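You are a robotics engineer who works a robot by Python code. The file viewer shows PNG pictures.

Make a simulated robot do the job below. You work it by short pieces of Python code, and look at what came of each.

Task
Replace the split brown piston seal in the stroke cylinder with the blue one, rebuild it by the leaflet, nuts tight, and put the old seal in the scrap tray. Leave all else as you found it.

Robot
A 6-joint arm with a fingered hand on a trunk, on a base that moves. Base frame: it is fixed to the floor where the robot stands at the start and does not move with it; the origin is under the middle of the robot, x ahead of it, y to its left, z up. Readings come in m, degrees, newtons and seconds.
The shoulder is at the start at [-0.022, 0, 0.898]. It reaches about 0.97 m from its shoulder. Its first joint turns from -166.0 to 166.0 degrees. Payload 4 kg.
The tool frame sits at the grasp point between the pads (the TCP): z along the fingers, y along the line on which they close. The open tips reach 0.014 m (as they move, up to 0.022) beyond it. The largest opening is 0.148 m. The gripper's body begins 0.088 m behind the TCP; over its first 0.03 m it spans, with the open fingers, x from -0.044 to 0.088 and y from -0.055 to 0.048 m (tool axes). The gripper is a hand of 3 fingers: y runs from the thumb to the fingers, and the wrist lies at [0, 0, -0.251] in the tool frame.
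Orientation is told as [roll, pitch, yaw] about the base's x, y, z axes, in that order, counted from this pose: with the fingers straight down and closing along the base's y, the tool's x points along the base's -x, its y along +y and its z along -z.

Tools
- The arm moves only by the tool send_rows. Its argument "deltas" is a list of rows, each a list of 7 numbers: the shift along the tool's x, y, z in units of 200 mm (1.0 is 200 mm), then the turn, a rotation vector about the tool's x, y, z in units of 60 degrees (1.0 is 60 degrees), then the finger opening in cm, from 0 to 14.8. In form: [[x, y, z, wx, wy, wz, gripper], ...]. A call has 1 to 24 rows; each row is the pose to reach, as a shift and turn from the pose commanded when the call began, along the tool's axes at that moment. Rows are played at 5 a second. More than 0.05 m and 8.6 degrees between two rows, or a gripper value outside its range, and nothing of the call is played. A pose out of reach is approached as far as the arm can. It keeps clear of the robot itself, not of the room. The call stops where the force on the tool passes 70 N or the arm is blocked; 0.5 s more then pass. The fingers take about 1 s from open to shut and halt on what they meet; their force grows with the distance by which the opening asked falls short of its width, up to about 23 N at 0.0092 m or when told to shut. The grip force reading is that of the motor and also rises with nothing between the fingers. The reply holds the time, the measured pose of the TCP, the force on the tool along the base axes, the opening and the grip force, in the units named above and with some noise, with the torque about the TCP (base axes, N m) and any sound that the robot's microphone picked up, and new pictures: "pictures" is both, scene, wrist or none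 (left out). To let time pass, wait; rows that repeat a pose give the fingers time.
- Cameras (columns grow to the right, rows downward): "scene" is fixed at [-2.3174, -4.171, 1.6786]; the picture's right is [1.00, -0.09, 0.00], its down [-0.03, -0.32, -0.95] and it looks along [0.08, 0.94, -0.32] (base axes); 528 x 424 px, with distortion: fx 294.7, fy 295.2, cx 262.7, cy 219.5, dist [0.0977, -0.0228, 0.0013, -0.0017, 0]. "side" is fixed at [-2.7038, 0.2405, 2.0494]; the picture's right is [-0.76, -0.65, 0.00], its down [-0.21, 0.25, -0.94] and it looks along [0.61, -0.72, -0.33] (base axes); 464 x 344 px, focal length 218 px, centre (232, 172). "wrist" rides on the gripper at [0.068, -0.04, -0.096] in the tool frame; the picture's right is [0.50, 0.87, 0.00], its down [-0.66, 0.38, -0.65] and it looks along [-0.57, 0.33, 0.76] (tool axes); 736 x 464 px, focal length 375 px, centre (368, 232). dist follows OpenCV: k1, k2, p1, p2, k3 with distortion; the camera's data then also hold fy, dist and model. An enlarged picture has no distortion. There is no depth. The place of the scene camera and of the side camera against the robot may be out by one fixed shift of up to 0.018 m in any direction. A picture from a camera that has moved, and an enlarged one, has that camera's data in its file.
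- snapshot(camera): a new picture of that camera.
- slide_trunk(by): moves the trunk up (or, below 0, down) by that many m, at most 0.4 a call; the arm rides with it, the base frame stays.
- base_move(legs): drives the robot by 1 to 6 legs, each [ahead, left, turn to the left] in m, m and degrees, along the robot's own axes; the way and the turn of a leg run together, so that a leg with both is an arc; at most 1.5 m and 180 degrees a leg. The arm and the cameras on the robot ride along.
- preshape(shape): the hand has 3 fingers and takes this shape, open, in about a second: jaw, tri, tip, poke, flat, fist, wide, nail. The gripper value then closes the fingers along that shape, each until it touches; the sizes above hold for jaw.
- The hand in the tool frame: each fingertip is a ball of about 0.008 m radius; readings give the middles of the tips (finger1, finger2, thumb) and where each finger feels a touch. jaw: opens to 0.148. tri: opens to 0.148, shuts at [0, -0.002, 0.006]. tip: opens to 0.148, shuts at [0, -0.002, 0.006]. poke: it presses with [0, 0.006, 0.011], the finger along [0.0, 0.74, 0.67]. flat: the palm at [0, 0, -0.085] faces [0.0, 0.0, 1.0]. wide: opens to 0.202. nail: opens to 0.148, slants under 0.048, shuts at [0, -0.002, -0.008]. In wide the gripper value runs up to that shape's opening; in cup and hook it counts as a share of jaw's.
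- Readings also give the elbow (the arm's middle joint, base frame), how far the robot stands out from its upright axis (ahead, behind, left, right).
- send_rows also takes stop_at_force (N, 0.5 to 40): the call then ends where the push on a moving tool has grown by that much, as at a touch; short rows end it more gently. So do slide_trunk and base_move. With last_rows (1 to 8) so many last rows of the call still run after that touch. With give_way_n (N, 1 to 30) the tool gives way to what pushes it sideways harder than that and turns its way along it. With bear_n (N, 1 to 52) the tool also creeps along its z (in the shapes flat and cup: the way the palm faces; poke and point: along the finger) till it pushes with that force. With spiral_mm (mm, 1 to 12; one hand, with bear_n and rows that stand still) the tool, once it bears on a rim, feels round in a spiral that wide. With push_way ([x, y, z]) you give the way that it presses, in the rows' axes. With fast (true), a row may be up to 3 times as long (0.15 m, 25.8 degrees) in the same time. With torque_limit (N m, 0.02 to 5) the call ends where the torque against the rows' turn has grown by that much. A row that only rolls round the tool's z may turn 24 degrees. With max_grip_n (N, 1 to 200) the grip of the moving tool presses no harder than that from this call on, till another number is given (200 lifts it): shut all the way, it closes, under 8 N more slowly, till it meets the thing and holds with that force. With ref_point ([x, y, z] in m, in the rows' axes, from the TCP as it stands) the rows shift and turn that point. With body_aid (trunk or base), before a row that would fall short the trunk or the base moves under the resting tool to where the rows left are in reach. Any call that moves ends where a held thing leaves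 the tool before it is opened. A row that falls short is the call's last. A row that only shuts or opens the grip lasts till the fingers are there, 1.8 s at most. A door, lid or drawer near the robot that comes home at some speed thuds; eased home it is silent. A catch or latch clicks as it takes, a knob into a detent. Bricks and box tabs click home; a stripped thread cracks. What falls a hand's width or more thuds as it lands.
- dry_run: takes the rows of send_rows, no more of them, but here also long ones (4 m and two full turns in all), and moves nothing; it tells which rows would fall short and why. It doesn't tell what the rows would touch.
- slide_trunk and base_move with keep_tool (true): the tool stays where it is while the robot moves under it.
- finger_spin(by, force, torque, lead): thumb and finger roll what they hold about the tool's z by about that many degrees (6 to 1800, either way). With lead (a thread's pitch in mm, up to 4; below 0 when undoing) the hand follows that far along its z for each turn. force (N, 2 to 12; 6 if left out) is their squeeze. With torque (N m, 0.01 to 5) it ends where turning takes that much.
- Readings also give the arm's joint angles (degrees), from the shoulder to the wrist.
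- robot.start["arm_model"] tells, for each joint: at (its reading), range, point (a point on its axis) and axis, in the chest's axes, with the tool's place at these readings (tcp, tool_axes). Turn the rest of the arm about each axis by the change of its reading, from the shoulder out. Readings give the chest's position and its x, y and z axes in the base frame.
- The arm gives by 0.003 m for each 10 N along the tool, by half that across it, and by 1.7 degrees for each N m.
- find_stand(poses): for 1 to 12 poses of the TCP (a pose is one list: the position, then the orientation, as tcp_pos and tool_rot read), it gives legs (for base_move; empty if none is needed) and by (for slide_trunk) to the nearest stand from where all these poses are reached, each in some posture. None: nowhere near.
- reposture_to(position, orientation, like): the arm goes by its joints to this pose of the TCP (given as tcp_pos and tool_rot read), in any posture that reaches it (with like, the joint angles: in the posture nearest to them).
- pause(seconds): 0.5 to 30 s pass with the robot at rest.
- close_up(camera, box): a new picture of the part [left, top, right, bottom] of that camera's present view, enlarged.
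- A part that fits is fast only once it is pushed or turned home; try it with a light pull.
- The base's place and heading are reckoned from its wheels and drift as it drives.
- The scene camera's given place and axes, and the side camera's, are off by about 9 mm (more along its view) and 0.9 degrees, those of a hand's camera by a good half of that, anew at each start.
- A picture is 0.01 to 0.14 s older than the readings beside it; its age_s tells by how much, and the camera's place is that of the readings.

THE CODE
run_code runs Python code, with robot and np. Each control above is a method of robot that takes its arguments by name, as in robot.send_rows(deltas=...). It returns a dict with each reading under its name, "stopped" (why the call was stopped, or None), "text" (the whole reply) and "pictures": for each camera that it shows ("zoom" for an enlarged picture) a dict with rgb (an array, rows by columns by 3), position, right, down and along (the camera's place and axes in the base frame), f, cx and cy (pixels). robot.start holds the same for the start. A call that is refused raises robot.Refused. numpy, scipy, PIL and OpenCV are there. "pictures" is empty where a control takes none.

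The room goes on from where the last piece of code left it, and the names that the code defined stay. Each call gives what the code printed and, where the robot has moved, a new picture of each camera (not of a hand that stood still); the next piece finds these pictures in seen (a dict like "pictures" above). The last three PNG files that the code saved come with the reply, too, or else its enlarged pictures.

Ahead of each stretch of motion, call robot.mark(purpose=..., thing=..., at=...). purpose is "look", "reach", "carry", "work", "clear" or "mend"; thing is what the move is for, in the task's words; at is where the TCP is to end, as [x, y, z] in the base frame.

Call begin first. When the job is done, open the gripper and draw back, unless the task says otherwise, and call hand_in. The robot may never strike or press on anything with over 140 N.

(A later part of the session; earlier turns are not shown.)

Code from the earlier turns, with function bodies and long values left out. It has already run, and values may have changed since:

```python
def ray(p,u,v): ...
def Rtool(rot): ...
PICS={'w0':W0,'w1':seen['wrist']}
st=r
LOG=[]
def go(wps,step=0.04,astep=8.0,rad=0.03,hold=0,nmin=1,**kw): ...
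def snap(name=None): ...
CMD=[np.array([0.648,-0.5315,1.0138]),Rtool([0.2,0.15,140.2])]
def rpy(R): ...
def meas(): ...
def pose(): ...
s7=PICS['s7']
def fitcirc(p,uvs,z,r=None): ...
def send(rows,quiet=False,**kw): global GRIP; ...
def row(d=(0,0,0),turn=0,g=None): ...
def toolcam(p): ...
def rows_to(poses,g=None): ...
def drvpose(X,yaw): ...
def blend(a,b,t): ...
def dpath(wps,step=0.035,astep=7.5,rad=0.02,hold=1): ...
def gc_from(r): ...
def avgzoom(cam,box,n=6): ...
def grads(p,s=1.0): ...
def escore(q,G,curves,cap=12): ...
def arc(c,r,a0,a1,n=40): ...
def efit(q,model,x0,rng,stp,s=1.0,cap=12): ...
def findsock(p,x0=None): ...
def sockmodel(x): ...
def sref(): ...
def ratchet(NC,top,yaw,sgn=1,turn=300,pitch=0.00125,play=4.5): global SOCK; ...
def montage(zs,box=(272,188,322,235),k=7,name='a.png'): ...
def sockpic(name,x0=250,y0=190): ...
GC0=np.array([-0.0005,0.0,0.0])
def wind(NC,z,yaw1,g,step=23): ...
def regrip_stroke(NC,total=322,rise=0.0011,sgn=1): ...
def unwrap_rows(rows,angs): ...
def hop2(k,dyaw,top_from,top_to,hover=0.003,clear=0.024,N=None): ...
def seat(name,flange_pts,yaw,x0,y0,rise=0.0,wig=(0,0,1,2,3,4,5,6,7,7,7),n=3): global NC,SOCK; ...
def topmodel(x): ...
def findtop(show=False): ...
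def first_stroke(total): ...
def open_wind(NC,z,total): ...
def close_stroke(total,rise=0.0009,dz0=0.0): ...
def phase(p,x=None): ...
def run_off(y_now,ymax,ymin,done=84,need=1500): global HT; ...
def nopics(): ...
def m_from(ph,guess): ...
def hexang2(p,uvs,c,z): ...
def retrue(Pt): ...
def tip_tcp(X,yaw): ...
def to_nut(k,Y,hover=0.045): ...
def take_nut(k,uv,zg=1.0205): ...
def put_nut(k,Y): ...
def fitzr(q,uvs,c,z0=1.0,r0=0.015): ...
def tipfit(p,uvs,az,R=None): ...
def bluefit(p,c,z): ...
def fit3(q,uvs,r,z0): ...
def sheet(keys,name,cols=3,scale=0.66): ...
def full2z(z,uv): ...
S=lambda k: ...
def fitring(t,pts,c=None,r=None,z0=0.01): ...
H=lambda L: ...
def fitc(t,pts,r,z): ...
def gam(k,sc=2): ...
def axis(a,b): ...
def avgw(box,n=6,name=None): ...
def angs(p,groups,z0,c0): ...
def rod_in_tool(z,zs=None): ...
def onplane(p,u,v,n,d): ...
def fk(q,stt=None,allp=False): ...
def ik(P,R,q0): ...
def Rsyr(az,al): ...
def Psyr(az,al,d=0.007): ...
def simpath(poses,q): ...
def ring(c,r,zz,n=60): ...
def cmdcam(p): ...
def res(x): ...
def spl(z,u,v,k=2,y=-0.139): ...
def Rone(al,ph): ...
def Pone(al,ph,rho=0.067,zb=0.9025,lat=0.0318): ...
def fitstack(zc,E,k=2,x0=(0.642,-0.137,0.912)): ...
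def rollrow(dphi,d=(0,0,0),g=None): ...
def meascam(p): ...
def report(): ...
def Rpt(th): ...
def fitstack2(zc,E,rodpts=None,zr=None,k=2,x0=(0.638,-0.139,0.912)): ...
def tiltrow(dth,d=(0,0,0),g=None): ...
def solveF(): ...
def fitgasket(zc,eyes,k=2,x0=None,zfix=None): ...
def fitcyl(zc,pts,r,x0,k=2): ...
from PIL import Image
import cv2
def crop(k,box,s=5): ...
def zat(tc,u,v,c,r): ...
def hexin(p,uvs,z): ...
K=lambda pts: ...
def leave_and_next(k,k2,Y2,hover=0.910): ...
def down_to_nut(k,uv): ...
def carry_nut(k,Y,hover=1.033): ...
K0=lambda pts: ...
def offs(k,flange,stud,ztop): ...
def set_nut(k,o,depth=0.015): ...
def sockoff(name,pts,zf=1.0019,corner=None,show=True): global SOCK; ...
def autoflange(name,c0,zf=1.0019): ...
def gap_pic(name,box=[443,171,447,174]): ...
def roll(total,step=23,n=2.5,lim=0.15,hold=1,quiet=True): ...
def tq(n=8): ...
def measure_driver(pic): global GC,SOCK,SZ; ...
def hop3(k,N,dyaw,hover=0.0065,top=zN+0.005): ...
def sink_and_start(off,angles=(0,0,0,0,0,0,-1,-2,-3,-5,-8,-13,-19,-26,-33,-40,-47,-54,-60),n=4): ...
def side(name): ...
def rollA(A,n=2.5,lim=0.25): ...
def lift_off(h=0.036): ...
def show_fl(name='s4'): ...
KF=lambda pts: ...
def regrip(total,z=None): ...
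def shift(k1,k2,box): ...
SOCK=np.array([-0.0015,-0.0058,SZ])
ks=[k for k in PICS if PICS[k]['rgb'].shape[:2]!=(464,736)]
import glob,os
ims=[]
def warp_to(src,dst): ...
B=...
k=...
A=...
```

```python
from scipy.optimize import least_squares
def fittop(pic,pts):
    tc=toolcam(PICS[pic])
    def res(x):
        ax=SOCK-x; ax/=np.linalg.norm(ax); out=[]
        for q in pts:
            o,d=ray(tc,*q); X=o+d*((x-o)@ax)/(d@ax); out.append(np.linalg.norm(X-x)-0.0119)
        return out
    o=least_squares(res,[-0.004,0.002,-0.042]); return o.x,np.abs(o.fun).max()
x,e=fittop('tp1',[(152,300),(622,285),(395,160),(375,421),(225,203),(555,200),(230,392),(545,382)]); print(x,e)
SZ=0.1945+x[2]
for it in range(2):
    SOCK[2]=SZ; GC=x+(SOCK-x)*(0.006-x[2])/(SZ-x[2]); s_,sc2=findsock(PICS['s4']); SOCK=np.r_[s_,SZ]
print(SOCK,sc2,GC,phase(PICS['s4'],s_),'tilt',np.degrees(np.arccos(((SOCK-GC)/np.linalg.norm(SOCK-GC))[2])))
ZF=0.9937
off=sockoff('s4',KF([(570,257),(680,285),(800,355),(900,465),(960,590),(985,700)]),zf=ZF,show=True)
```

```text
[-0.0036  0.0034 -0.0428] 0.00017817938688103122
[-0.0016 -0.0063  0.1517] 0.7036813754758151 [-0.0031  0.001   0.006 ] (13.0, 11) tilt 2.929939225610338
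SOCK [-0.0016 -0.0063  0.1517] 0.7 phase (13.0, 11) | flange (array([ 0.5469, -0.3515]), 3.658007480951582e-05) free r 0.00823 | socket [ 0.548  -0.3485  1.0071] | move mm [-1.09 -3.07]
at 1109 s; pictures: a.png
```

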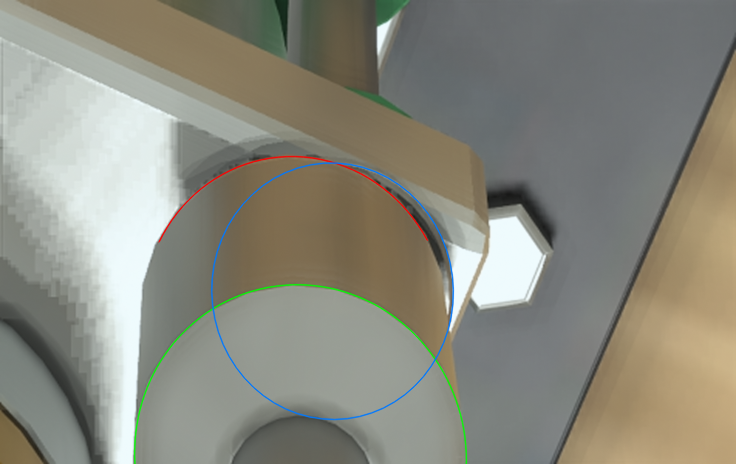

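```python
HEXT=28.0; ZF=0.9943
Pc,Rc=pose(); Sc=Pc+Rc@SOCK; N=Sc[:2]+off
T=drvpose([N[0],N[1],Sc[2]-0.0005],176.3)
r=send(rows_to([blend(pose(),T,t) for t in (0.4,0.85,1,1)]))
p=avgw([336,22,392,72],6,'s4'); FX,FY=175,90; show_fl()
```

```text
time_s=1110.2 tcp_pos=[0.5522, -0.3529, 1.1586] tool_rot=[3.0, -0.8, 175.9] wrist_force=[-0.7, 0.1, -1.2] wrist_torque=[-0.03, -0.02, 0.01] width=0.0271 finger_force=23.0 joint angles=[8.6, 2.1, 0.0, 93.8, -1.8, 75.9, 86.3]
   >> touch: [[0.0105, 0.0095, 0.0069], [-0.0156, 0.005, 0.0064], [0.0002, -0.0146, 0.0029]] | joints allow a turn about the tool's z of: [80.0, -250.0]
   cmd [ 0.5518 -0.3526  1.16  ] [  2.87  -0.59 176.29] meas-cmd mm [ 0.4 -0.3 -1.4]
at 1110 s; pictures: scene, wrist, side, b.png
```

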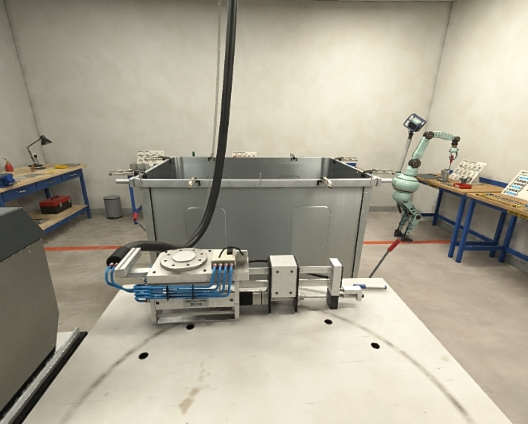

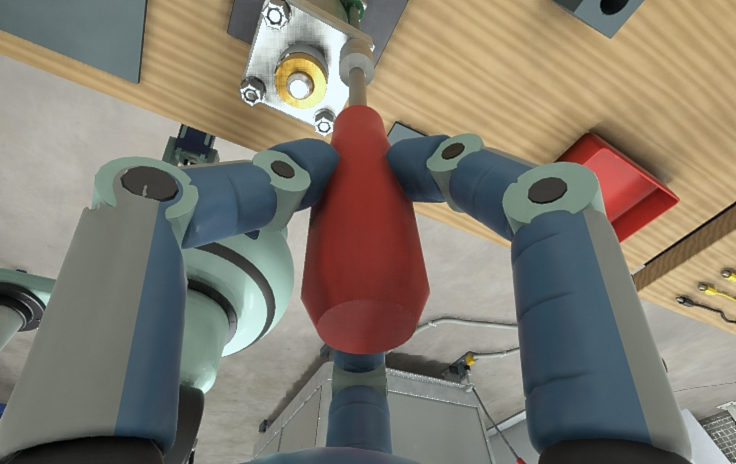

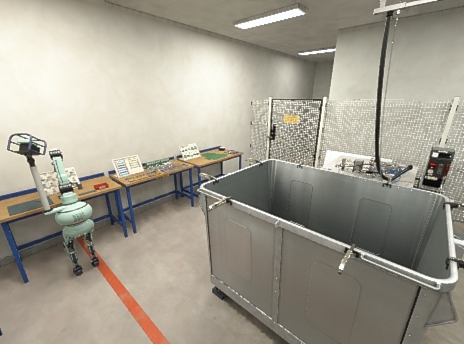

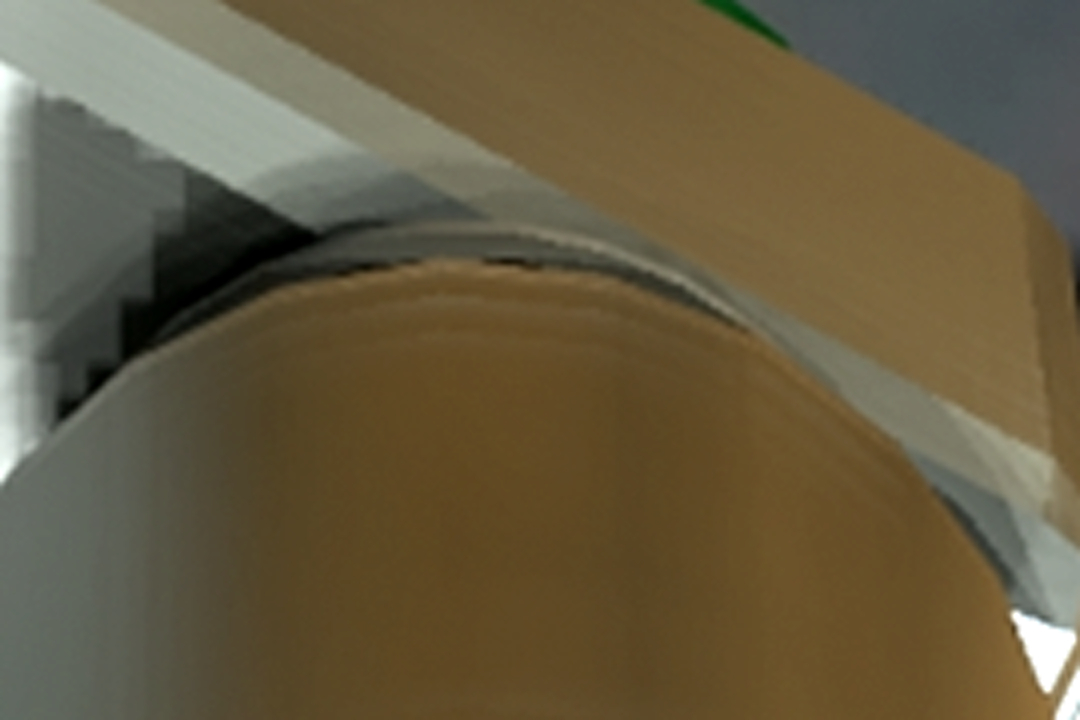

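```python
off=sockoff('s4',KF([(465,220),(320,243),(240,277),(160,335),(600,243),(680,278),(745,322)]),zf=ZF,show=True)
```

```text
SOCK [-0.0016 -0.0064  0.1517] 0.65 phase (13.1, 11) | flange (array([ 0.5474, -0.3546]), 3.871698256757011e-05) free r 0.00821 | socket [ 0.5483 -0.3542  1.0068] | move mm [-0.97 -0.44]
at 1110 s; pictures: a.png
```

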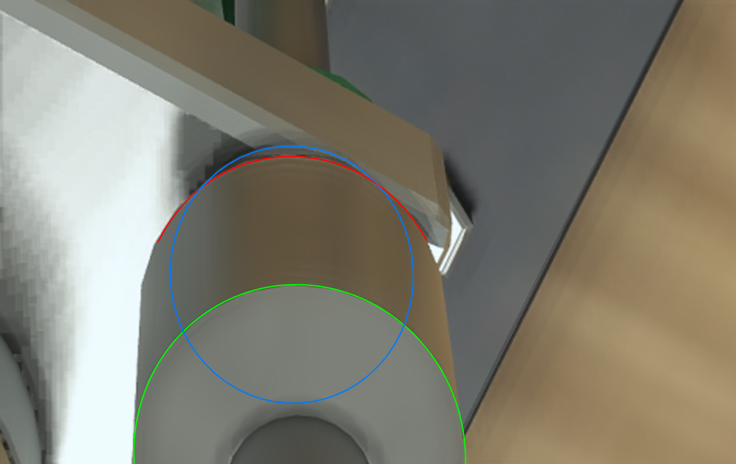

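```python
d=np.r_[off,0]
r=send([row(d+[0,0,-0.0003]),row(d+[0,0,-0.0008]),row(d+[0,0,-0.0008])])
p=avgw([336,22,392,72],6,'s4'); show_fl()
```

```text
time_s=1110.9 tcp_pos=[0.5511, -0.3529, 1.1588] tool_rot=[3.0, -0.7, 175.8] wrist_force=[0.5, 0.2, -1.2] wrist_torque=[0.0, 0.0, -0.02] width=0.0271 finger_force=22.7 joint angles=[8.7, 2.0, 0.0, 94.0, -1.8, 75.8, 86.1]
   >> touch: [[0.0116, 0.009, 0.0073], [-0.0157, 0.0055, 0.0067], [0.0007, -0.0136, 0.0032]] | joints allow a turn about the tool's z of: [80.0, -250.0]
   cmd [ 0.5509 -0.353   1.1592] [  2.87  -0.59 176.29] meas-cmd mm [ 0.2  0.1 -0.4]
at 1111 s; pictures: scene, wrist, side, b.png
```

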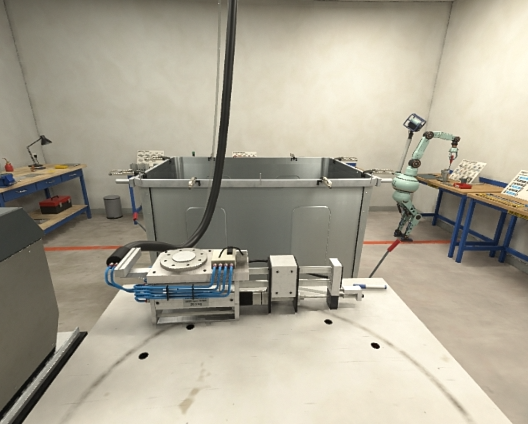

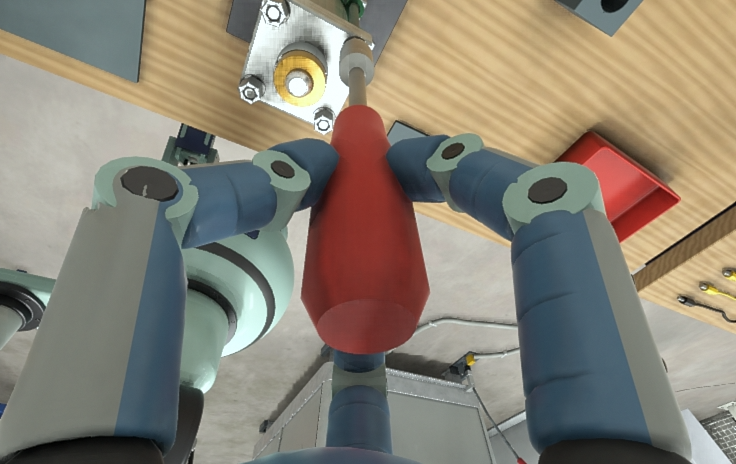

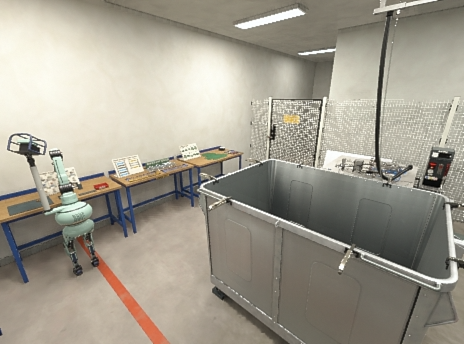

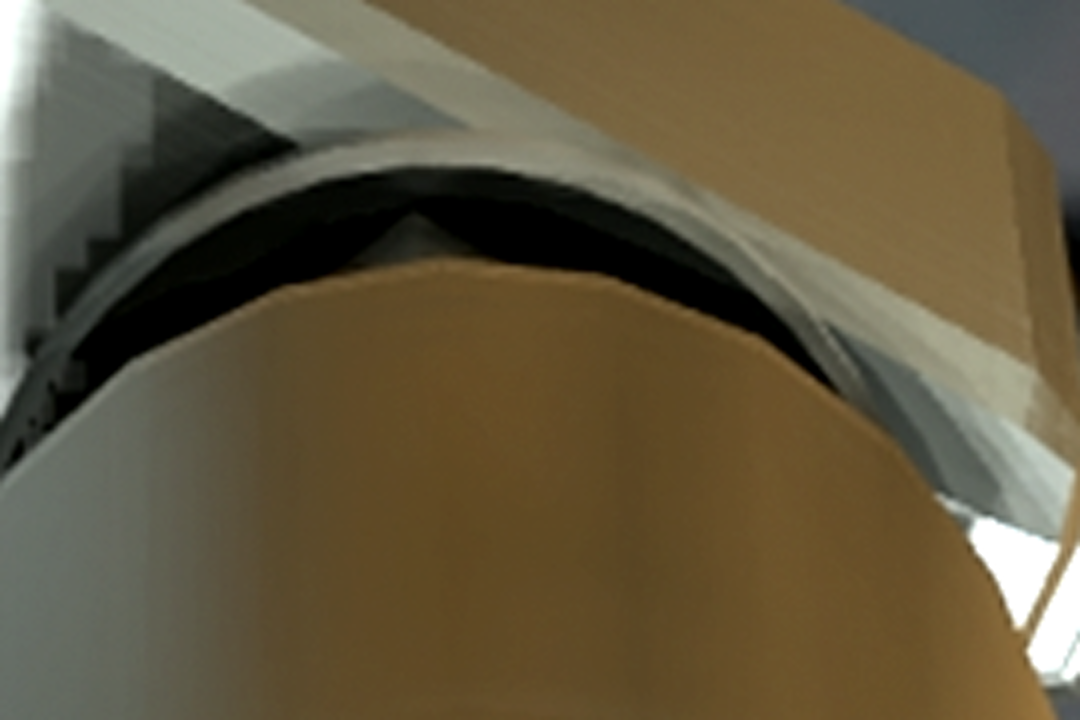

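```python
off=sockoff('s4',KF([(440,130),(290,158),(150,232),(40,350),(590,155),(740,245),(850,370)]),zf=ZF,corner=KF([(415,213)]),show=False)
robot.mark(purpose='work',thing='back right nut',at=[float(v) for v in CMD[0]+[0,0,-0.012]])
d=np.r_[off*0.6,0]; z0=st['tcp_pos'][2]
r=send([row(d+[0,0,-dz]) for dz in (0.0005,0.0012,0.002,0.003,0.004,0.005,0.0065,0.008,0.0095,0.011)],stop_at_force=1.8); print('sank',z0-r['tcp_pos'][2])
p=avgw([336,22,392,72],6,'s4'); show_fl()
```

```text
SOCK [-0.0016 -0.0064  0.1517] 0.71 phase (13.0, 11) | flange (array([ 0.5476, -0.3537]), 3.9097433666502104e-05) free r 0.00849 | socket [ 0.5475 -0.3542  1.007 ] | move mm [0.14 0.45]
corner r 0.0076 base phase 27.9
socket base phase 27.8
time_s=1113.4 tcp_pos=[0.5501, -0.3515, 1.1485] tool_rot=[3.1, -0.7, 175.8] wrist_force=[-1.0, -0.9, -1.0] wrist_torque=[-0.09, -0.02, 0.02] width=0.027 finger_force=22.9 joint angles=[8.5, 2.2, 0.0, 95.6, -2.0, 74.0, 86.5]
   >> touch: [[0.0121, 0.0077, 0.0079], [-0.0147, 0.006, 0.0075], [-0.0002, -0.0143, 0.0029]] | joints allow a turn about the tool's z of: [80.0, -250.0]
   cmd [ 0.551  -0.3527  1.1482] [  2.87  -0.59 176.29] meas-cmd mm [-0.9  1.2  0.3]
sank 0.010299999999999976
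at 1113 s; pictures: scene, wrist, side, b.png
```

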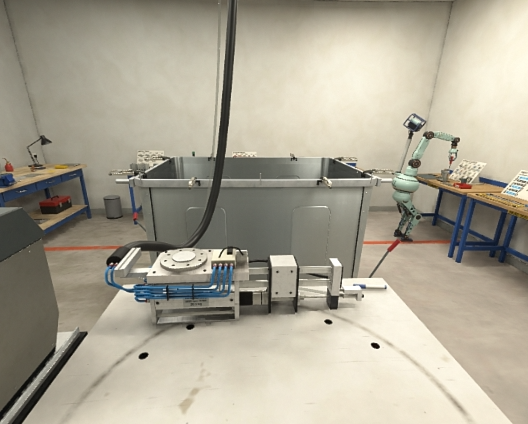

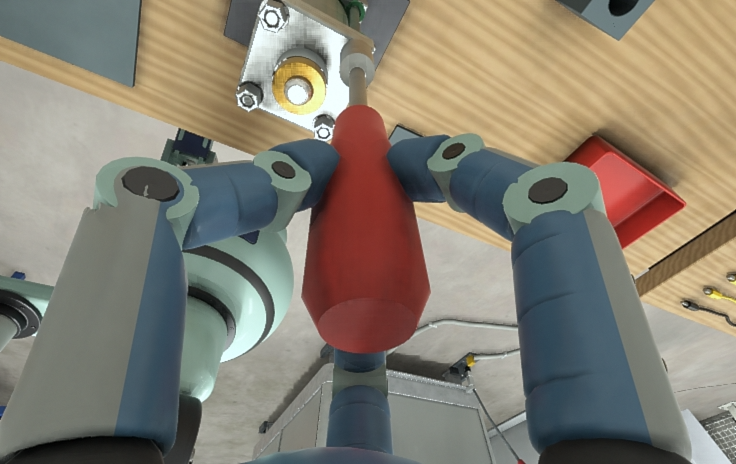

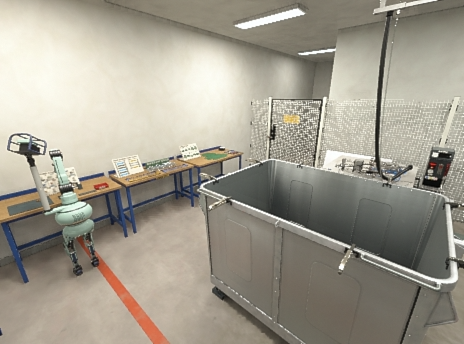

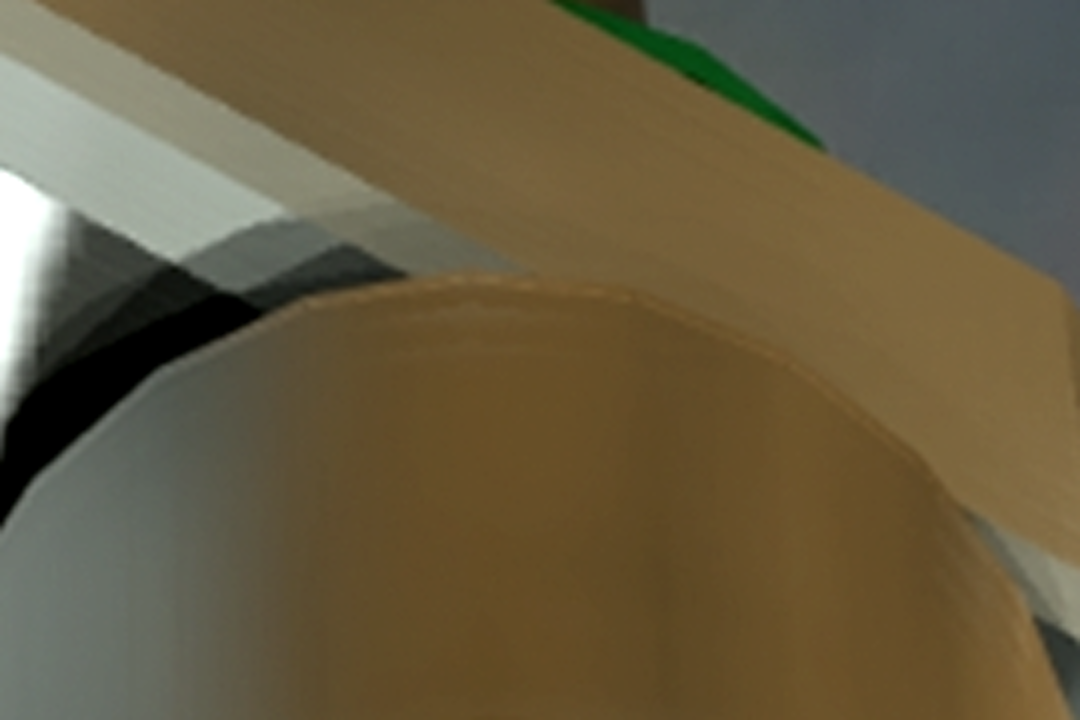

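```python
NC=np.array([0.5492,-0.3538])
send([row(g=3.9)],quiet=True)
y=rpy(CMD[1])[2]; R=Rtool([0,0,y]); T=(np.r_[NC,1.149]-R@GC0,R)
send(rows_to([blend(pose(),T,t) for t in (0.5,1,1)],3.9),quiet=True)
print(findtop())
r=send([row(g=1.0)],quiet=True); print(r['wrist_force'],r['wrist_torque'],r['width'],r.get('touch'))
r,tn=rollA([2.5*i for i in range(1,25)],lim=0.37,n=2)
```

```text
(array([-0.001 ,  0.0002, -0.0407]), np.float64(0.9482355085321079))
[0.6, -0.8, 0.0] [-0.02, -0.01, -0.04] 0.0255 [[0.013, 0.008, 0.005], [-0.0134, 0.0068, 0.0055], [-0.0003, -0.0137, 0.005]]
t 1118.8 turned cw 15 z 1.1485 yaw 160.8 F [-1.3, 1.3, 0.4] T [0.02, -0.02, 0.43] w 0.0274 stopped in row 7: the torque grew by the amount asked; the commanded pose is now the measured one []
at 1119 s; pictures: scene, wrist, side, 2252_zoom.png
```

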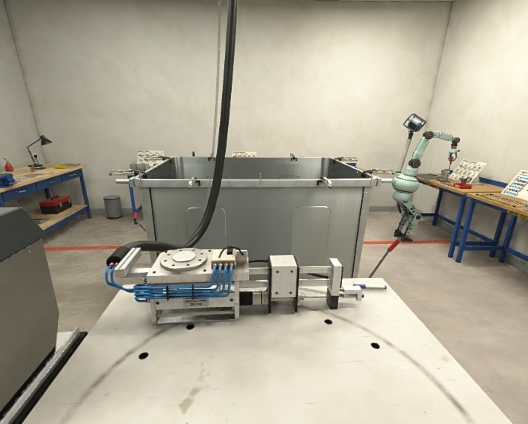

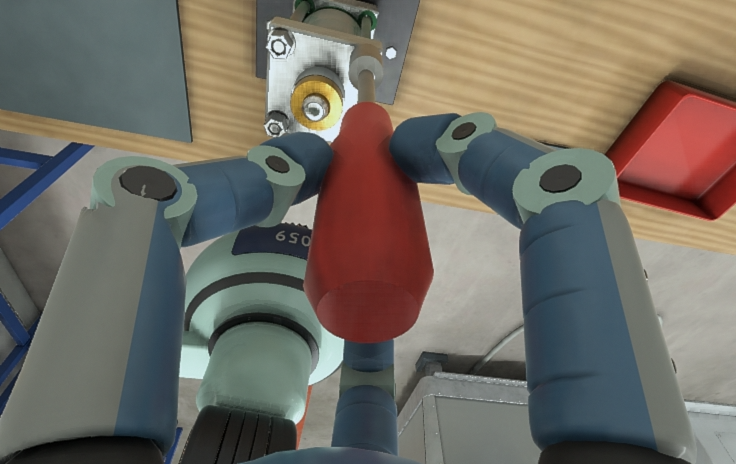

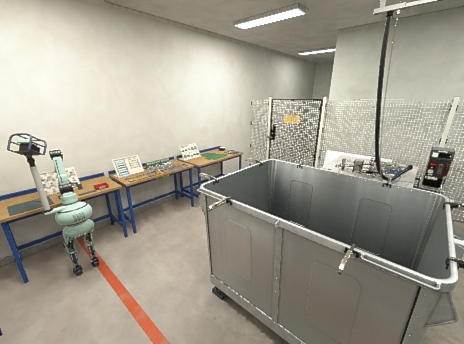

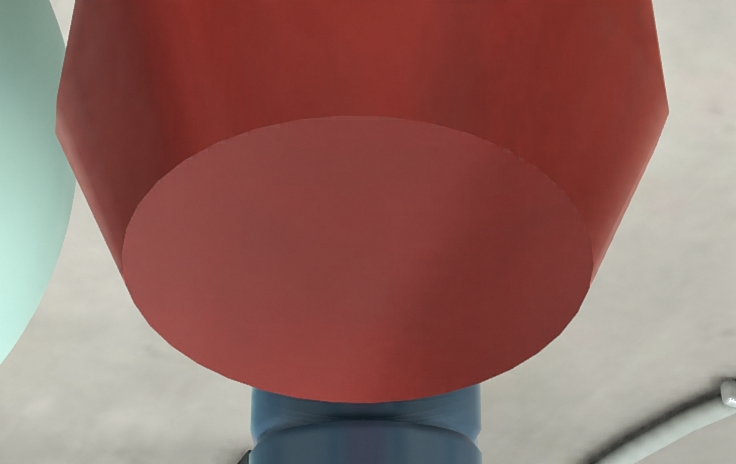

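```python
robot.mark(purpose='carry',thing='nut driver',at=[float(v) for v in CMD[0]+[0,0,0.04]])
rows=[row([0,0,0.0005],turn=3.5),row([0,0,0.003],turn=6),row([0,0,0.011],turn=6.5),row([0,0,0.024],turn=6.5),row([0,0,0.036],turn=6.5),row([0,0,0.04],turn=6.5)]
r=send(rows)
p=avgw([330,5,398,85],8,'s6'); p=avgw([336,12,392,62],8,'s7n'); Image.fromarray(p['rgb']).save('b.png')
SOCK=np.array([-0.001,0.,SZ]); measure_driver('s6')
a=avgw([285,255,440,353],3,'tp1'); Image.fromarray(a['rgb']).save('a.png')
# total turn of the driver from the log
def uy(l):
    j=l['joint angles']; g=-(j[-1]+j[0])-90; y=l['tool_rot'][2]; return y+360*round((g-y)/360)
tot=0; prev=None; seg=[]
for i,l in enumerate(LOG):
    if 'joint angles' not in l: continue
    held=l['finger_force']>10 and 0.02<l['width']<0.0315 and l['shape']=='tip' and (l['tcp_pos'][2]>1.13 or np.hypot(l['tcp_pos'][0]-0.648,l['tcp_pos'][1]+0.53)<0.02)
    if held and prev is not None and prev[1]: tot+=uy(l)-uy(prev[0])
    if np.hypot(l['tcp_pos'][0]-0.648,l['tcp_pos'][1]+0.53)<0.02: print(i,l['time_s'],l['tcp_pos'][2],round(uy(l),1),l['width'],held,round(tot,1))
    prev=(l,held)
print('total',tot,tot%360)
```

```text
time_s=1120.3 tcp_pos=[0.5484, -0.3521, 1.1871] tool_rot=[0.0, 0.2, 166.7] wrist_force=[-0.2, 0.0, -1.9] wrist_torque=[0.01, -0.03, 0.0] width=0.0275 finger_force=23.3 joint angles=[10.8, 0.7, 0.0, 91.0, 1.5, 79.5, 92.5]
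   >> touch: [[0.0147, 0.0072, 0.0049], [-0.0125, 0.0078, 0.0056], [-0.0002, -0.0136, 0.0045]] | joints allow a turn about the tool's z of: [80.0, -260.0]
   cmd [ 0.5497 -0.3538  1.1879] [  0.    0.  167.3] meas-cmd mm [-1.3  1.7 -0.8]
top [-0.0008  0.0018 -0.0421] 0.77 SOCK [-0.0005 -0.0014  0.1524] 0.82 GC [-0.0007  0.001   0.006 ] phase (8.9, 15)
1 11.6 1.0985 -220.2 0.1232 False 0
2 13.4 1.0137 -219.8 0.0558 False 0
3 14.9 1.0135 -219.8 0.0277 False 0
29 70.6 1.0807 -93.4 0.0227 False 0
30 74.3 1.0135 -93.3 0.0228 False 0
31 75.2 1.0132 -93.3 0.1372 False 0
38 111.8 1.085 -93.6 0.0649 False 0
39 113.1 1.0144 -93.5 0.0498 False 0
40 114.3 1.0141 -93.5 0.025 True 0
41 115.5 1.09 -93.5 0.025 True 0.0
138 340.7 1.0827 -46.4 0.0286 True 5305.0
139 344.4 1.0147 -46.4 0.0286 True 5305.0
140 345.6 1.0145 -46.4 0.0616 False 5305.0
407 856.9 1.0858 23.8 0.0492 False 5305.0
408 858.0 1.0165 23.8 0.0468 False 5305.0
409 859.0 1.0162 23.8 0.0241 True 5305.0
410 860.9 1.176 23.7 0.0239 True 5304.9
total -189.79999999999882 170.20000000000118
at 1120 s; pictures: scene, wrist, side, b.png, a.png
```

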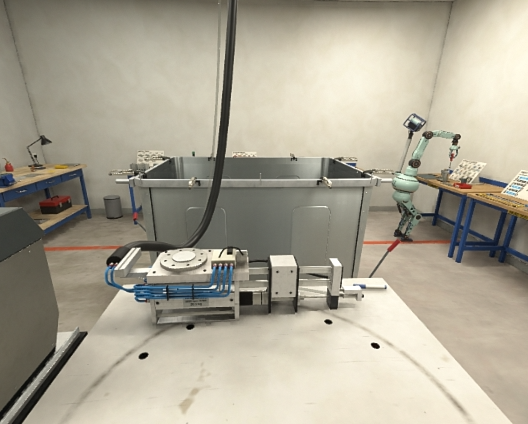

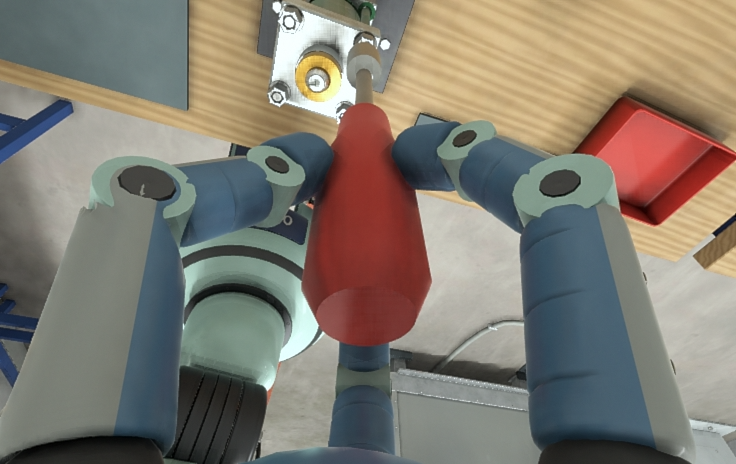

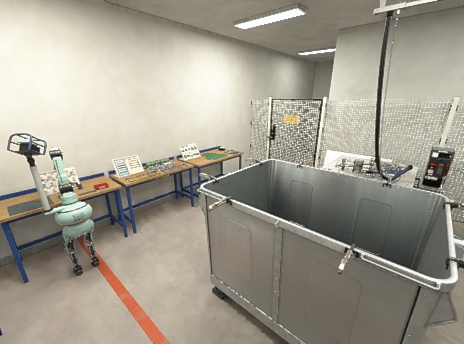

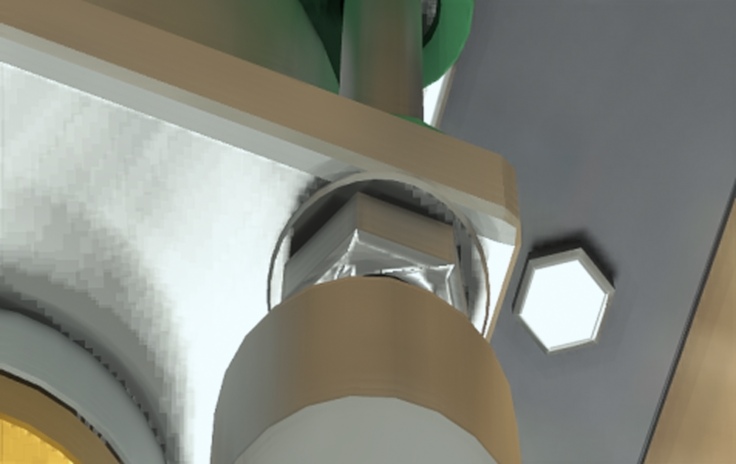

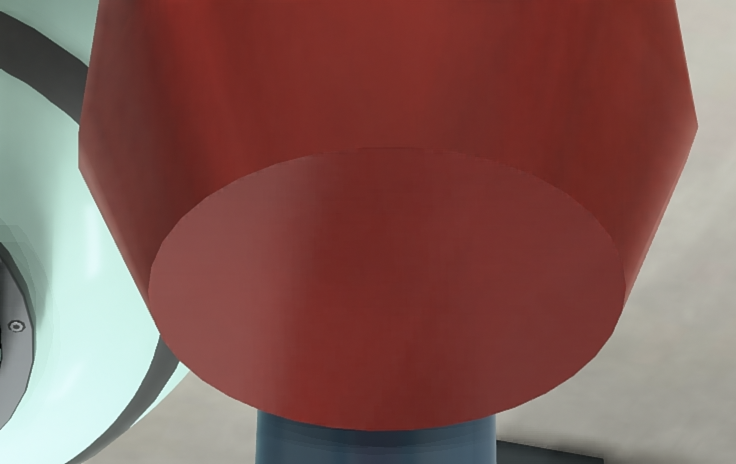

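```python
Yd=-159.0
X=np.array([0.6486,-0.5297,0.9258+0.008])
rows=dpath([(np.array([0.575,-0.40,1.036]),-185),(np.array([0.64,-0.515,1.0]),-163),(X+[0,0,0.02],Yd),(X,Yd)],step=0.035,rad=0.03,hold=2)
robot.mark(purpose='carry',thing='nut driver',at=[0.6483,-0.5295,1.014])
r=send(rows)
p=avgw([326,10,402,80],6,'s4'); Image.fromarray(p['rgb']).save('b.png')
```

```text
time_s=1122.7 tcp_pos=[0.646, -0.5289, 1.0862] tool_rot=[1.0, 0.2, -159.5] wrist_force=[-1.3, -0.3, -1.0] wrist_torque=[0.02, 0.01, -0.03] width=0.0275 finger_force=23.3 joint angles=[26.5, 26.9, 0.0, 69.5, 3.4, 75.0, 42.7]
   >> mean force: [-0.19, 0.16, -1.64] | touch: [[0.0142, 0.0064, 0.0053], [-0.0127, 0.008, 0.0041], [-0.0005, -0.0138, 0.0043]] | joints allow a turn about the tool's z of: [130.0, -210.0]
   cmd [ 0.6489 -0.5284  1.0862] [   0.93   -0.08 -159.  ] meas-cmd mm [-2.9 -0.5 -0. ]
at 1123 s; pictures: scene, wrist, side, b.png
```

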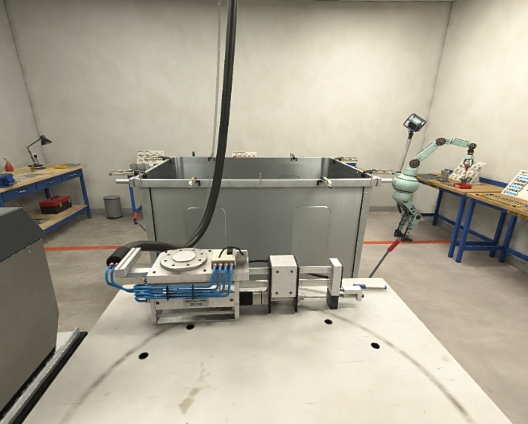

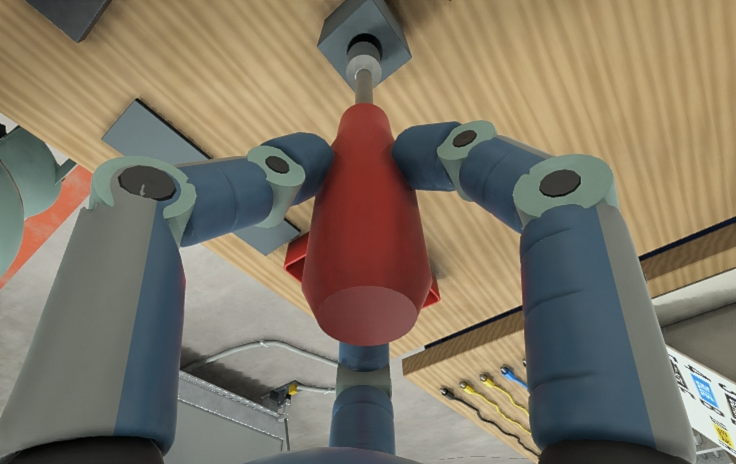

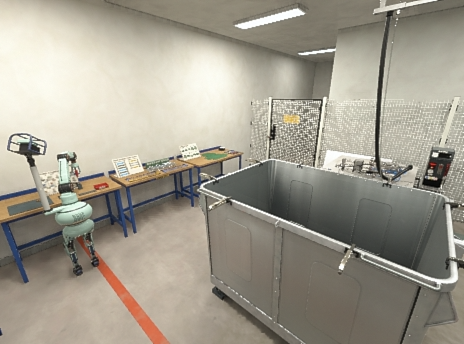

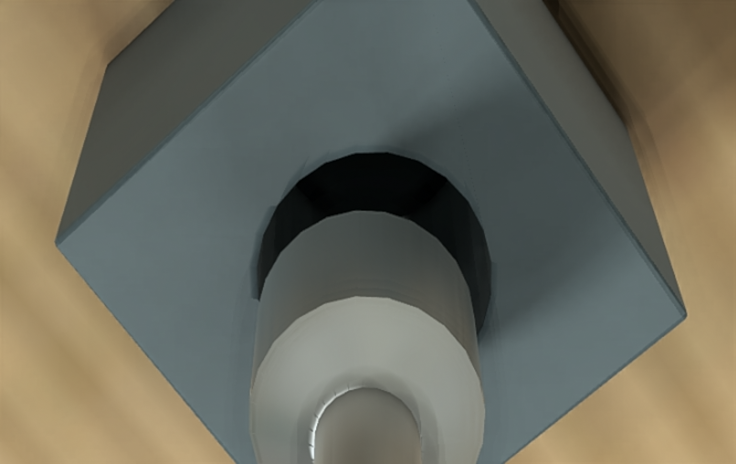

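```python
p=PICS['s4']; s_,sc=findsock(p); SOCK=np.r_[s_,SZ]; Pm,Rm=meas(); Sb=Pm+Rm@SOCK; mc=meascam(p)
f=fitcirc(mc,[(375,152),(305,174),(262,232),(258,290),(448,178),(487,240),(490,300)],0.9258-0.0015); print(f,Sb,sc)
off=f[0][:2]-Sb[:2]; print(off*1000)
d=np.r_[off*0.9,0]
rows=[row(d+[0,0,-dz]) for dz in (0.002,0.006,0.012,0.02,0.03,0.04,0.05,0.06,0.067,0.072,0.076,0.079)]
r=send(rows,stop_at_force=3)
```

```text
(array([ 0.6478, -0.5296,  0.0114]), 0.0001502955292414128) [ 0.6461 -0.5302  0.9338] 0.9093977124323921
[1.7286 0.6452]
time_s=1126.7 tcp_pos=[0.6488, -0.5275, 1.0121] tool_rot=[1.0, 0.2, -159.5] wrist_force=[-0.3, 0.6, 0.0] wrist_torque=[-0.03, 0.01, -0.03] width=0.0275 finger_force=23.0 joint angles=[25.8, 29.9, 0.0, 76.5, 3.5, 64.8, 42.7]
   >> touch: [[0.0143, 0.0085, 0.0047], [-0.013, 0.0078, 0.0044], [0.0005, -0.0143, 0.0053]] | joints allow a turn about the tool's z of: [130.0, -210.0] | stopped in row 12: the force on the tool changed by as much as was asked; the commanded pose now lies on the row's line, as far along as the tool got
   STOPPED stopped in row 12: the force on the tool changed by as much as was asked; the commanded pose now lies on the row's line, as far along as the tool got
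   cmd [ 0.6504 -0.5278  1.012 ] [   0.93   -0.08 -159.  ] meas-cmd mm [-1.6  0.3  0.1]
at 1127 s; pictures: scene, wrist, side
```

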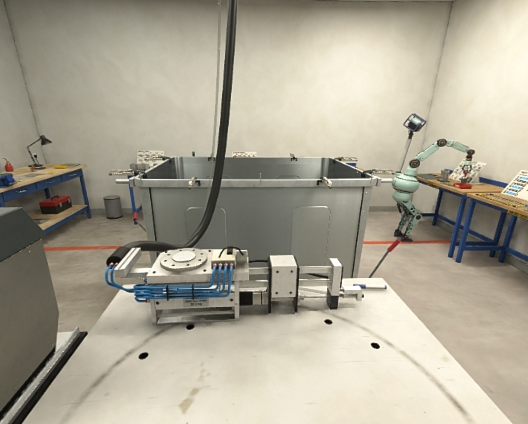

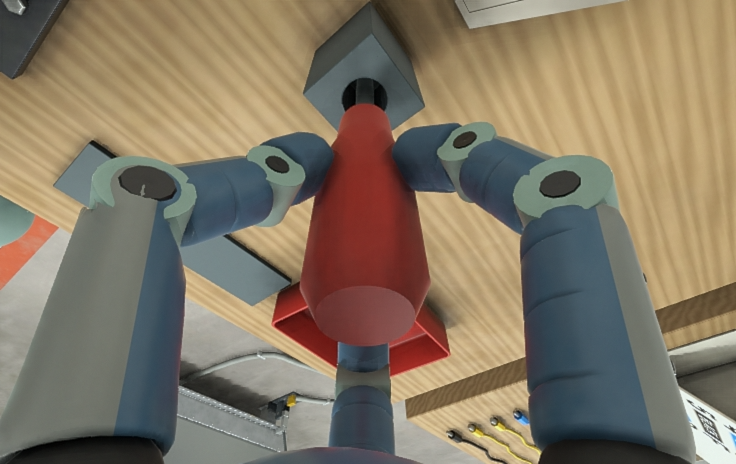

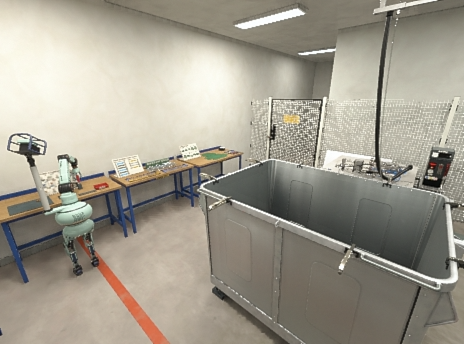

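```python
for i,l in enumerate(LOG):
    if 640<l.get('time_s',0)<745 and 'tcp_pos' in l and l['tcp_pos'][2]<0.93:
        print(i,l['time_s'],l['tcp_pos'],l['tool_rot'][2],l['wrist_force'],l['width'],l['finger_force'],l.get('touch'),(l['stopped'] or '')[:40])
sheet([k for k in ['w143','z144','z145','w146','w147','z148','w149','z150','z151'] if k in PICS],'a.png')
```

```text
291 649.9 [0.6389, -0.1388, 0.9294] 89.9 [-1.2, -0.7, 17.0] 0.1481 4.8 [None, None, [0.0005, -0.0732, -0.0311]] 
303 678.4 [0.6595, -0.1402, 0.9236] -91.5 [-1.2, 0.8, 2.9] 0.1191 0.1 None stopped in row 7: the force on the tool 
304 679.6 [0.6569, -0.1389, 0.9207] -91.5 [-1.5, -1.2, 14.1] 0.1131 0.0 None 
305 681.5 [0.654, -0.1377, 0.919] -91.6 [-1.0, -2.2, 18.2] 0.0902 0.2 None 
306 682.7 [0.6537, -0.138, 0.9189] -91.6 [-2.9, -1.6, 19.7] 0.0819 0.0 [None, None, [-0.0002, -0.0443, 0.0047]] 
307 684.4 [0.6535, -0.1379, 0.9197] -91.4 [-6.3, -2.2, 21.5] 0.0741 0.0 [None, None, [0.0006, -0.0418, 0.0055]] 
308 685.9 [0.6508, -0.1366, 0.9183] -91.4 [-8.5, -2.7, 23.5] 0.0654 0.0 [None, None, [0.0, -0.039, 0.007]] 
309 687.6 [0.65, -0.1382, 0.9167] -91.4 [-9.9, -1.9, 23.1] 0.0539 12.3 [[0.0158, 0.0041, 0.0091], None, [0.0, -0.0381, 0.0045]] 
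310 688.9 [0.6498, -0.1382, 0.9167] -91.3 [-11.1, -0.5, 30.5] 0.0517 23.1 [[0.0154, 0.0049, 0.0102], [-0.0137, 0.0058, 0.0106], [0.0001, -0.0371, 0.0053]] 
311 689.8 [0.6498, -0.1382, 0.9168] -91.2 [-9.4, 0.2, 23.7] 0.0514 23.4 [[0.0154, 0.0036, 0.01], [-0.0129, 0.0062, 0.0097], [0.0006, -0.038, 0.0047]] 
312 690.7 [0.6497, -0.1385, 0.9174] -91.8 [-10.3, 0.7, 15.5] 0.0502 23.1 [[0.0145, 0.0055, 0.0101], [-0.013, 0.0074, 0.0089], [-0.0001, -0.036, 0.0054]] 
313 692.4 [0.6491, -0.1384, 0.9279] -91.7 [-1.2, 0.1, -0.1] 0.0843 0.1 None 
314 693.7 [0.638, -0.1379, 0.9253] -91.6 [-0.2, 0.3, -0.3] 0.0426 0.1 None 
315 694.8 [0.638, -0.1381, 0.925] -91.6 [0.6, 0.5, 1.5] 0.0306 9.2 [[0.0127, 0.0074, 0.0053], [-0.0127, 0.0082, 0.0052], [0.0005, -0.0175, 0.0049]] 
318 699.8 [0.5581, -0.1515, 0.888] -91.7 [0.0, -0.2, 1.3] 0.0314 9.1 [[0.0131, 0.0073, 0.0059], [-0.0117, 0.0075, 0.0049], [0.0013, -0.016, 0.0051]] 
319 701.4 [0.5578, -0.1518, 0.8799] -91.6 [0.2, -0.6, 0.4] 0.0313 8.7 [[0.0128, 0.0068, 0.0041], [-0.0122, 0.0084, 0.0048], [0.0006, -0.0161, 0.0051]] stopped in row 6: the force on the tool 
320 702.5 [0.5578, -0.1518, 0.8799] -91.6 [-0.6, -0.6, -0.7] 0.0429 0.0 None 
322 706.2 [0.6384, -0.1386, 0.9175] -91.7 [-0.3, 0.2, 10.2] 0.0614 0.0 None 
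323 707.9 [0.6384, -0.1386, 0.9176] -91.7 [-0.7, -1.1, 10.1] 0.046 4.9 [[0.0201, 0.0111, 0.0087], [-0.0204, 0.012, 0.0082], [-0.0002, -0.0253, 0.0085]] 
324 709.4 [0.6373, -0.1373, 0.9298] -91.6 [0.0, 0.6, -0.6] 0.0461 5.1 [[0.0192, 0.0115, 0.0077], [-0.019, 0.0121, 0.008], [-0.0005, -0.0242, 0.0077]] 
327 712.2 [0.6375, -0.1382, 0.9169] -91.5 [0.5, -0.3, 25.5] 0.0584 0.1 None 
328 713.6 [0.6373, -0.1381, 0.9169] -91.5 [0.4, -0.4, 25.7] 0.0454 9.6 [[0.0194, 0.0119, 0.0077], [-0.0197, 0.0117, 0.0069], [-0.0001, -0.0243, 0.0077]] 
331 720.3 [0.4593, -0.0019, 0.8957] -91.7 [0.0, 0.2, 0.1] 0.0634 0.1 None 
332 722.2 [0.46, -0.0028, 0.8812] -91.6 [-0.1, -1.2, 21.6] 0.0586 0.0 [[0.0321, 0.018, 0.0151], [-0.0325, 0.018, 0.0152], [-0.0003, -0.0401, 0.0146]] 
333 722.9 [0.4603, -0.0013, 0.8787] -91.7 [0.1, 1.2, 9.3] 0.0503 12.2 [[0.0199, 0.011, 0.0053], [-0.0197, 0.0123, 0.0069], [-0.0001, -0.028, 0.008]] 
334 725.0 [0.557, -0.1512, 0.8928] -91.6 [0.3, 0.6, 3.7] 0.0473 6.7 [[0.0193, 0.0114, 0.0072], [-0.0195, 0.0118, 0.0065], [-0.0004, -0.0252, 0.007]] 
335 726.9 [0.5575, -0.1501, 0.8884] -91.6 [-0.1, -0.2, -0.6] 0.0551 0.0 None 
336 728.1 [0.5576, -0.1502, 0.8883] -91.6 [0.5, -0.8, -0.5] 0.0465 9.6 [[0.0203, 0.0107, 0.0054], [-0.0211, 0.0109, 0.0049], [-0.0004, -0.0235, 0.0049]] 
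339 732.9 [0.6384, -0.1375, 0.919] -91.6 [-0.1, 0.4, 2.1] 0.0462 9.4 [[0.0198, 0.0108, 0.005], [-0.0211, 0.0116, 0.0053], [0.0, -0.0251, 0.0053]] 
341 737.4 [0.6377, -0.1377, 0.9262] -91.6 [0.1, -0.2, 3.4] 0.023 0.1 [[0.0164, 0.0081, 0.0151], None, [-0.0008, -0.021, 0.0149]] stopped in row 6: the force on the tool 
342 739.7 [0.5578, -0.1513, 0.8936] -91.6 [0.3, -0.3, -0.9] 0.0438 0.0 None 
343 740.6 [0.5576, -0.1499, 0.8803] -91.6 [-0.4, 0.1, 6.5] 0.0414 0.1 [[0.0228, 0.0141, 0.0156], [-0.0251, 0.0121, 0.0143], [-0.0014, -0.0316, 0.015]] 
344 741.6 [0.5582, -0.1506, 0.8788] -91.6 [-0.7, 0.4, 2.3] 0.0346 9.7 [[0.0119, 0.0083, 0.0046], [-0.0121, 0.0075, 0.0051], [0.0004, -0.0179, 0.0067]]
at 1127 s; pictures: a.png
```

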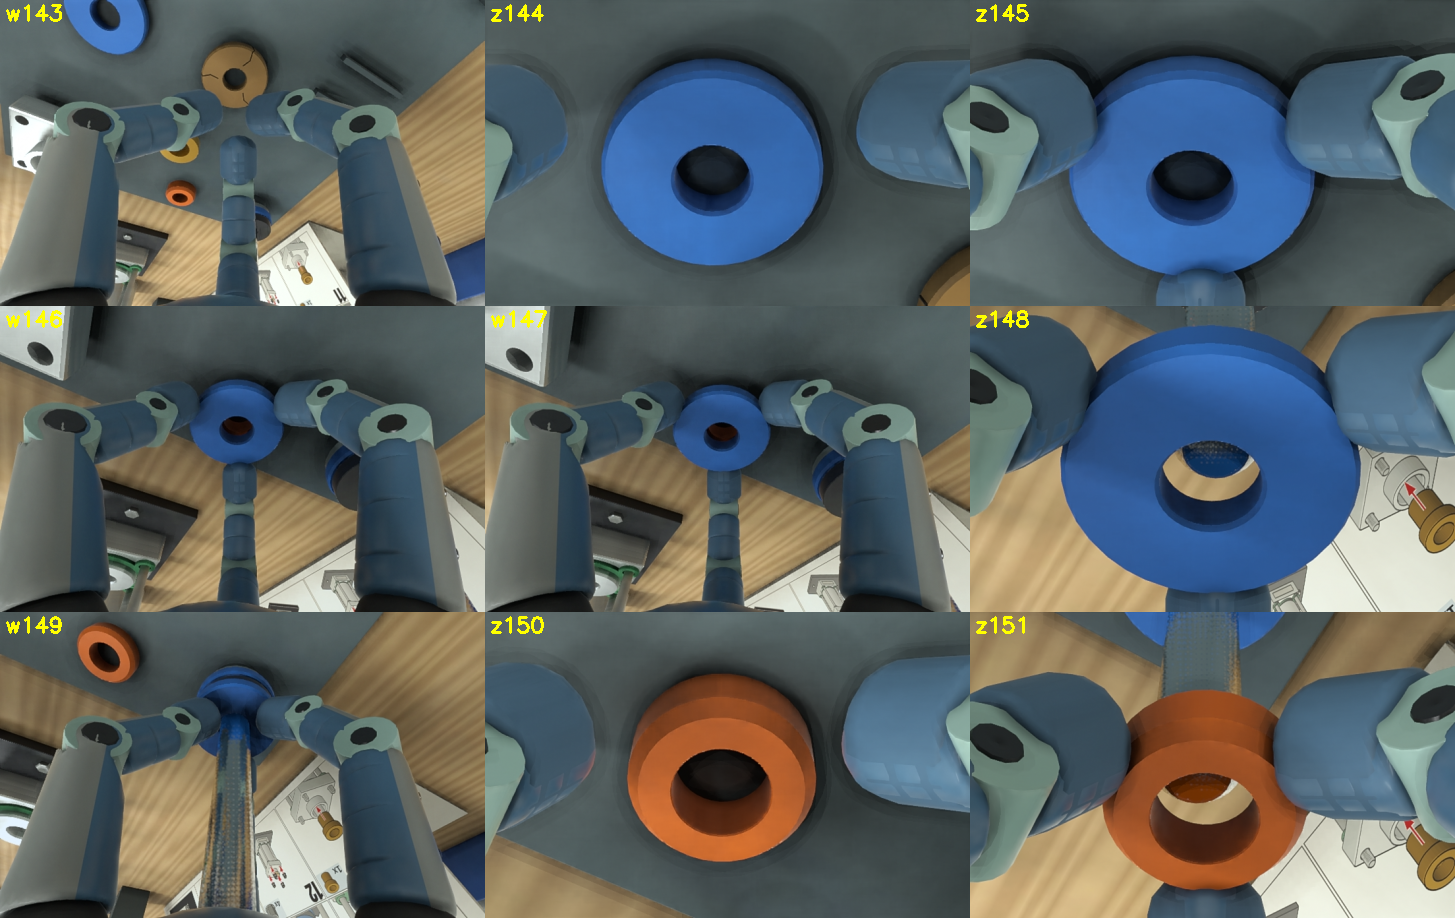

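```python
robot.mark(purpose='clear',thing='nut driver',at=[float(v) for v in CMD[0]+[0,0,0.075]])
r=send([row(g=5.4)],quiet=True); print(r['width'],r['wrist_force'])
p=snap('drv_free'); Image.fromarray(p['rgb']).save('b.png')
P=CMD[0].copy(); T=tip_tcp([0.5485,-0.0042,0.905],-91.5)
robot.mark(purpose='reach',thing='old brown seal',at=[T[0],T[1],0.879])
r=go([(P+[-0.0005,-0.001,0.085],[0,0,-159],5.4),([0.60,-0.33,1.09],-130,6.0),([0.56,-0.09,1.0],-98,6.3),(T+[0,-0.004,0.03],-91.5,6.3),(T,-91.5,6.3)],step=0.04,rad=0.022,hold=1)
a=avgw([250,50,480,195],4,'o5'); Image.fromarray(a['rgb']).save('a.png')
```

```text
0.056 [0.2, -0.4, -0.3]
time_s=1131.9 tcp_pos=[0.5522, -0.0047, 0.9028] tool_rot=[-0.1, -0.2, -91.9] wrist_force=[-0.3, 0.2, -0.8] wrist_torque=[0.01, 0.02, -0.01] width=0.0635 finger_force=0.0 joint angles=[-32.6, 29.6, 0.0, 98.7, -6.9, 44.7, 39.2]
   >> joints allow a turn about the tool's z of: [130.0, -210.0]
   cmd [ 0.5492 -0.0038  0.905 ] [  0.    0.  -91.5] meas-cmd mm [ 3.  -0.9 -2.2]
at 1132 s; pictures: scene, wrist, side, b.png, a.png
```

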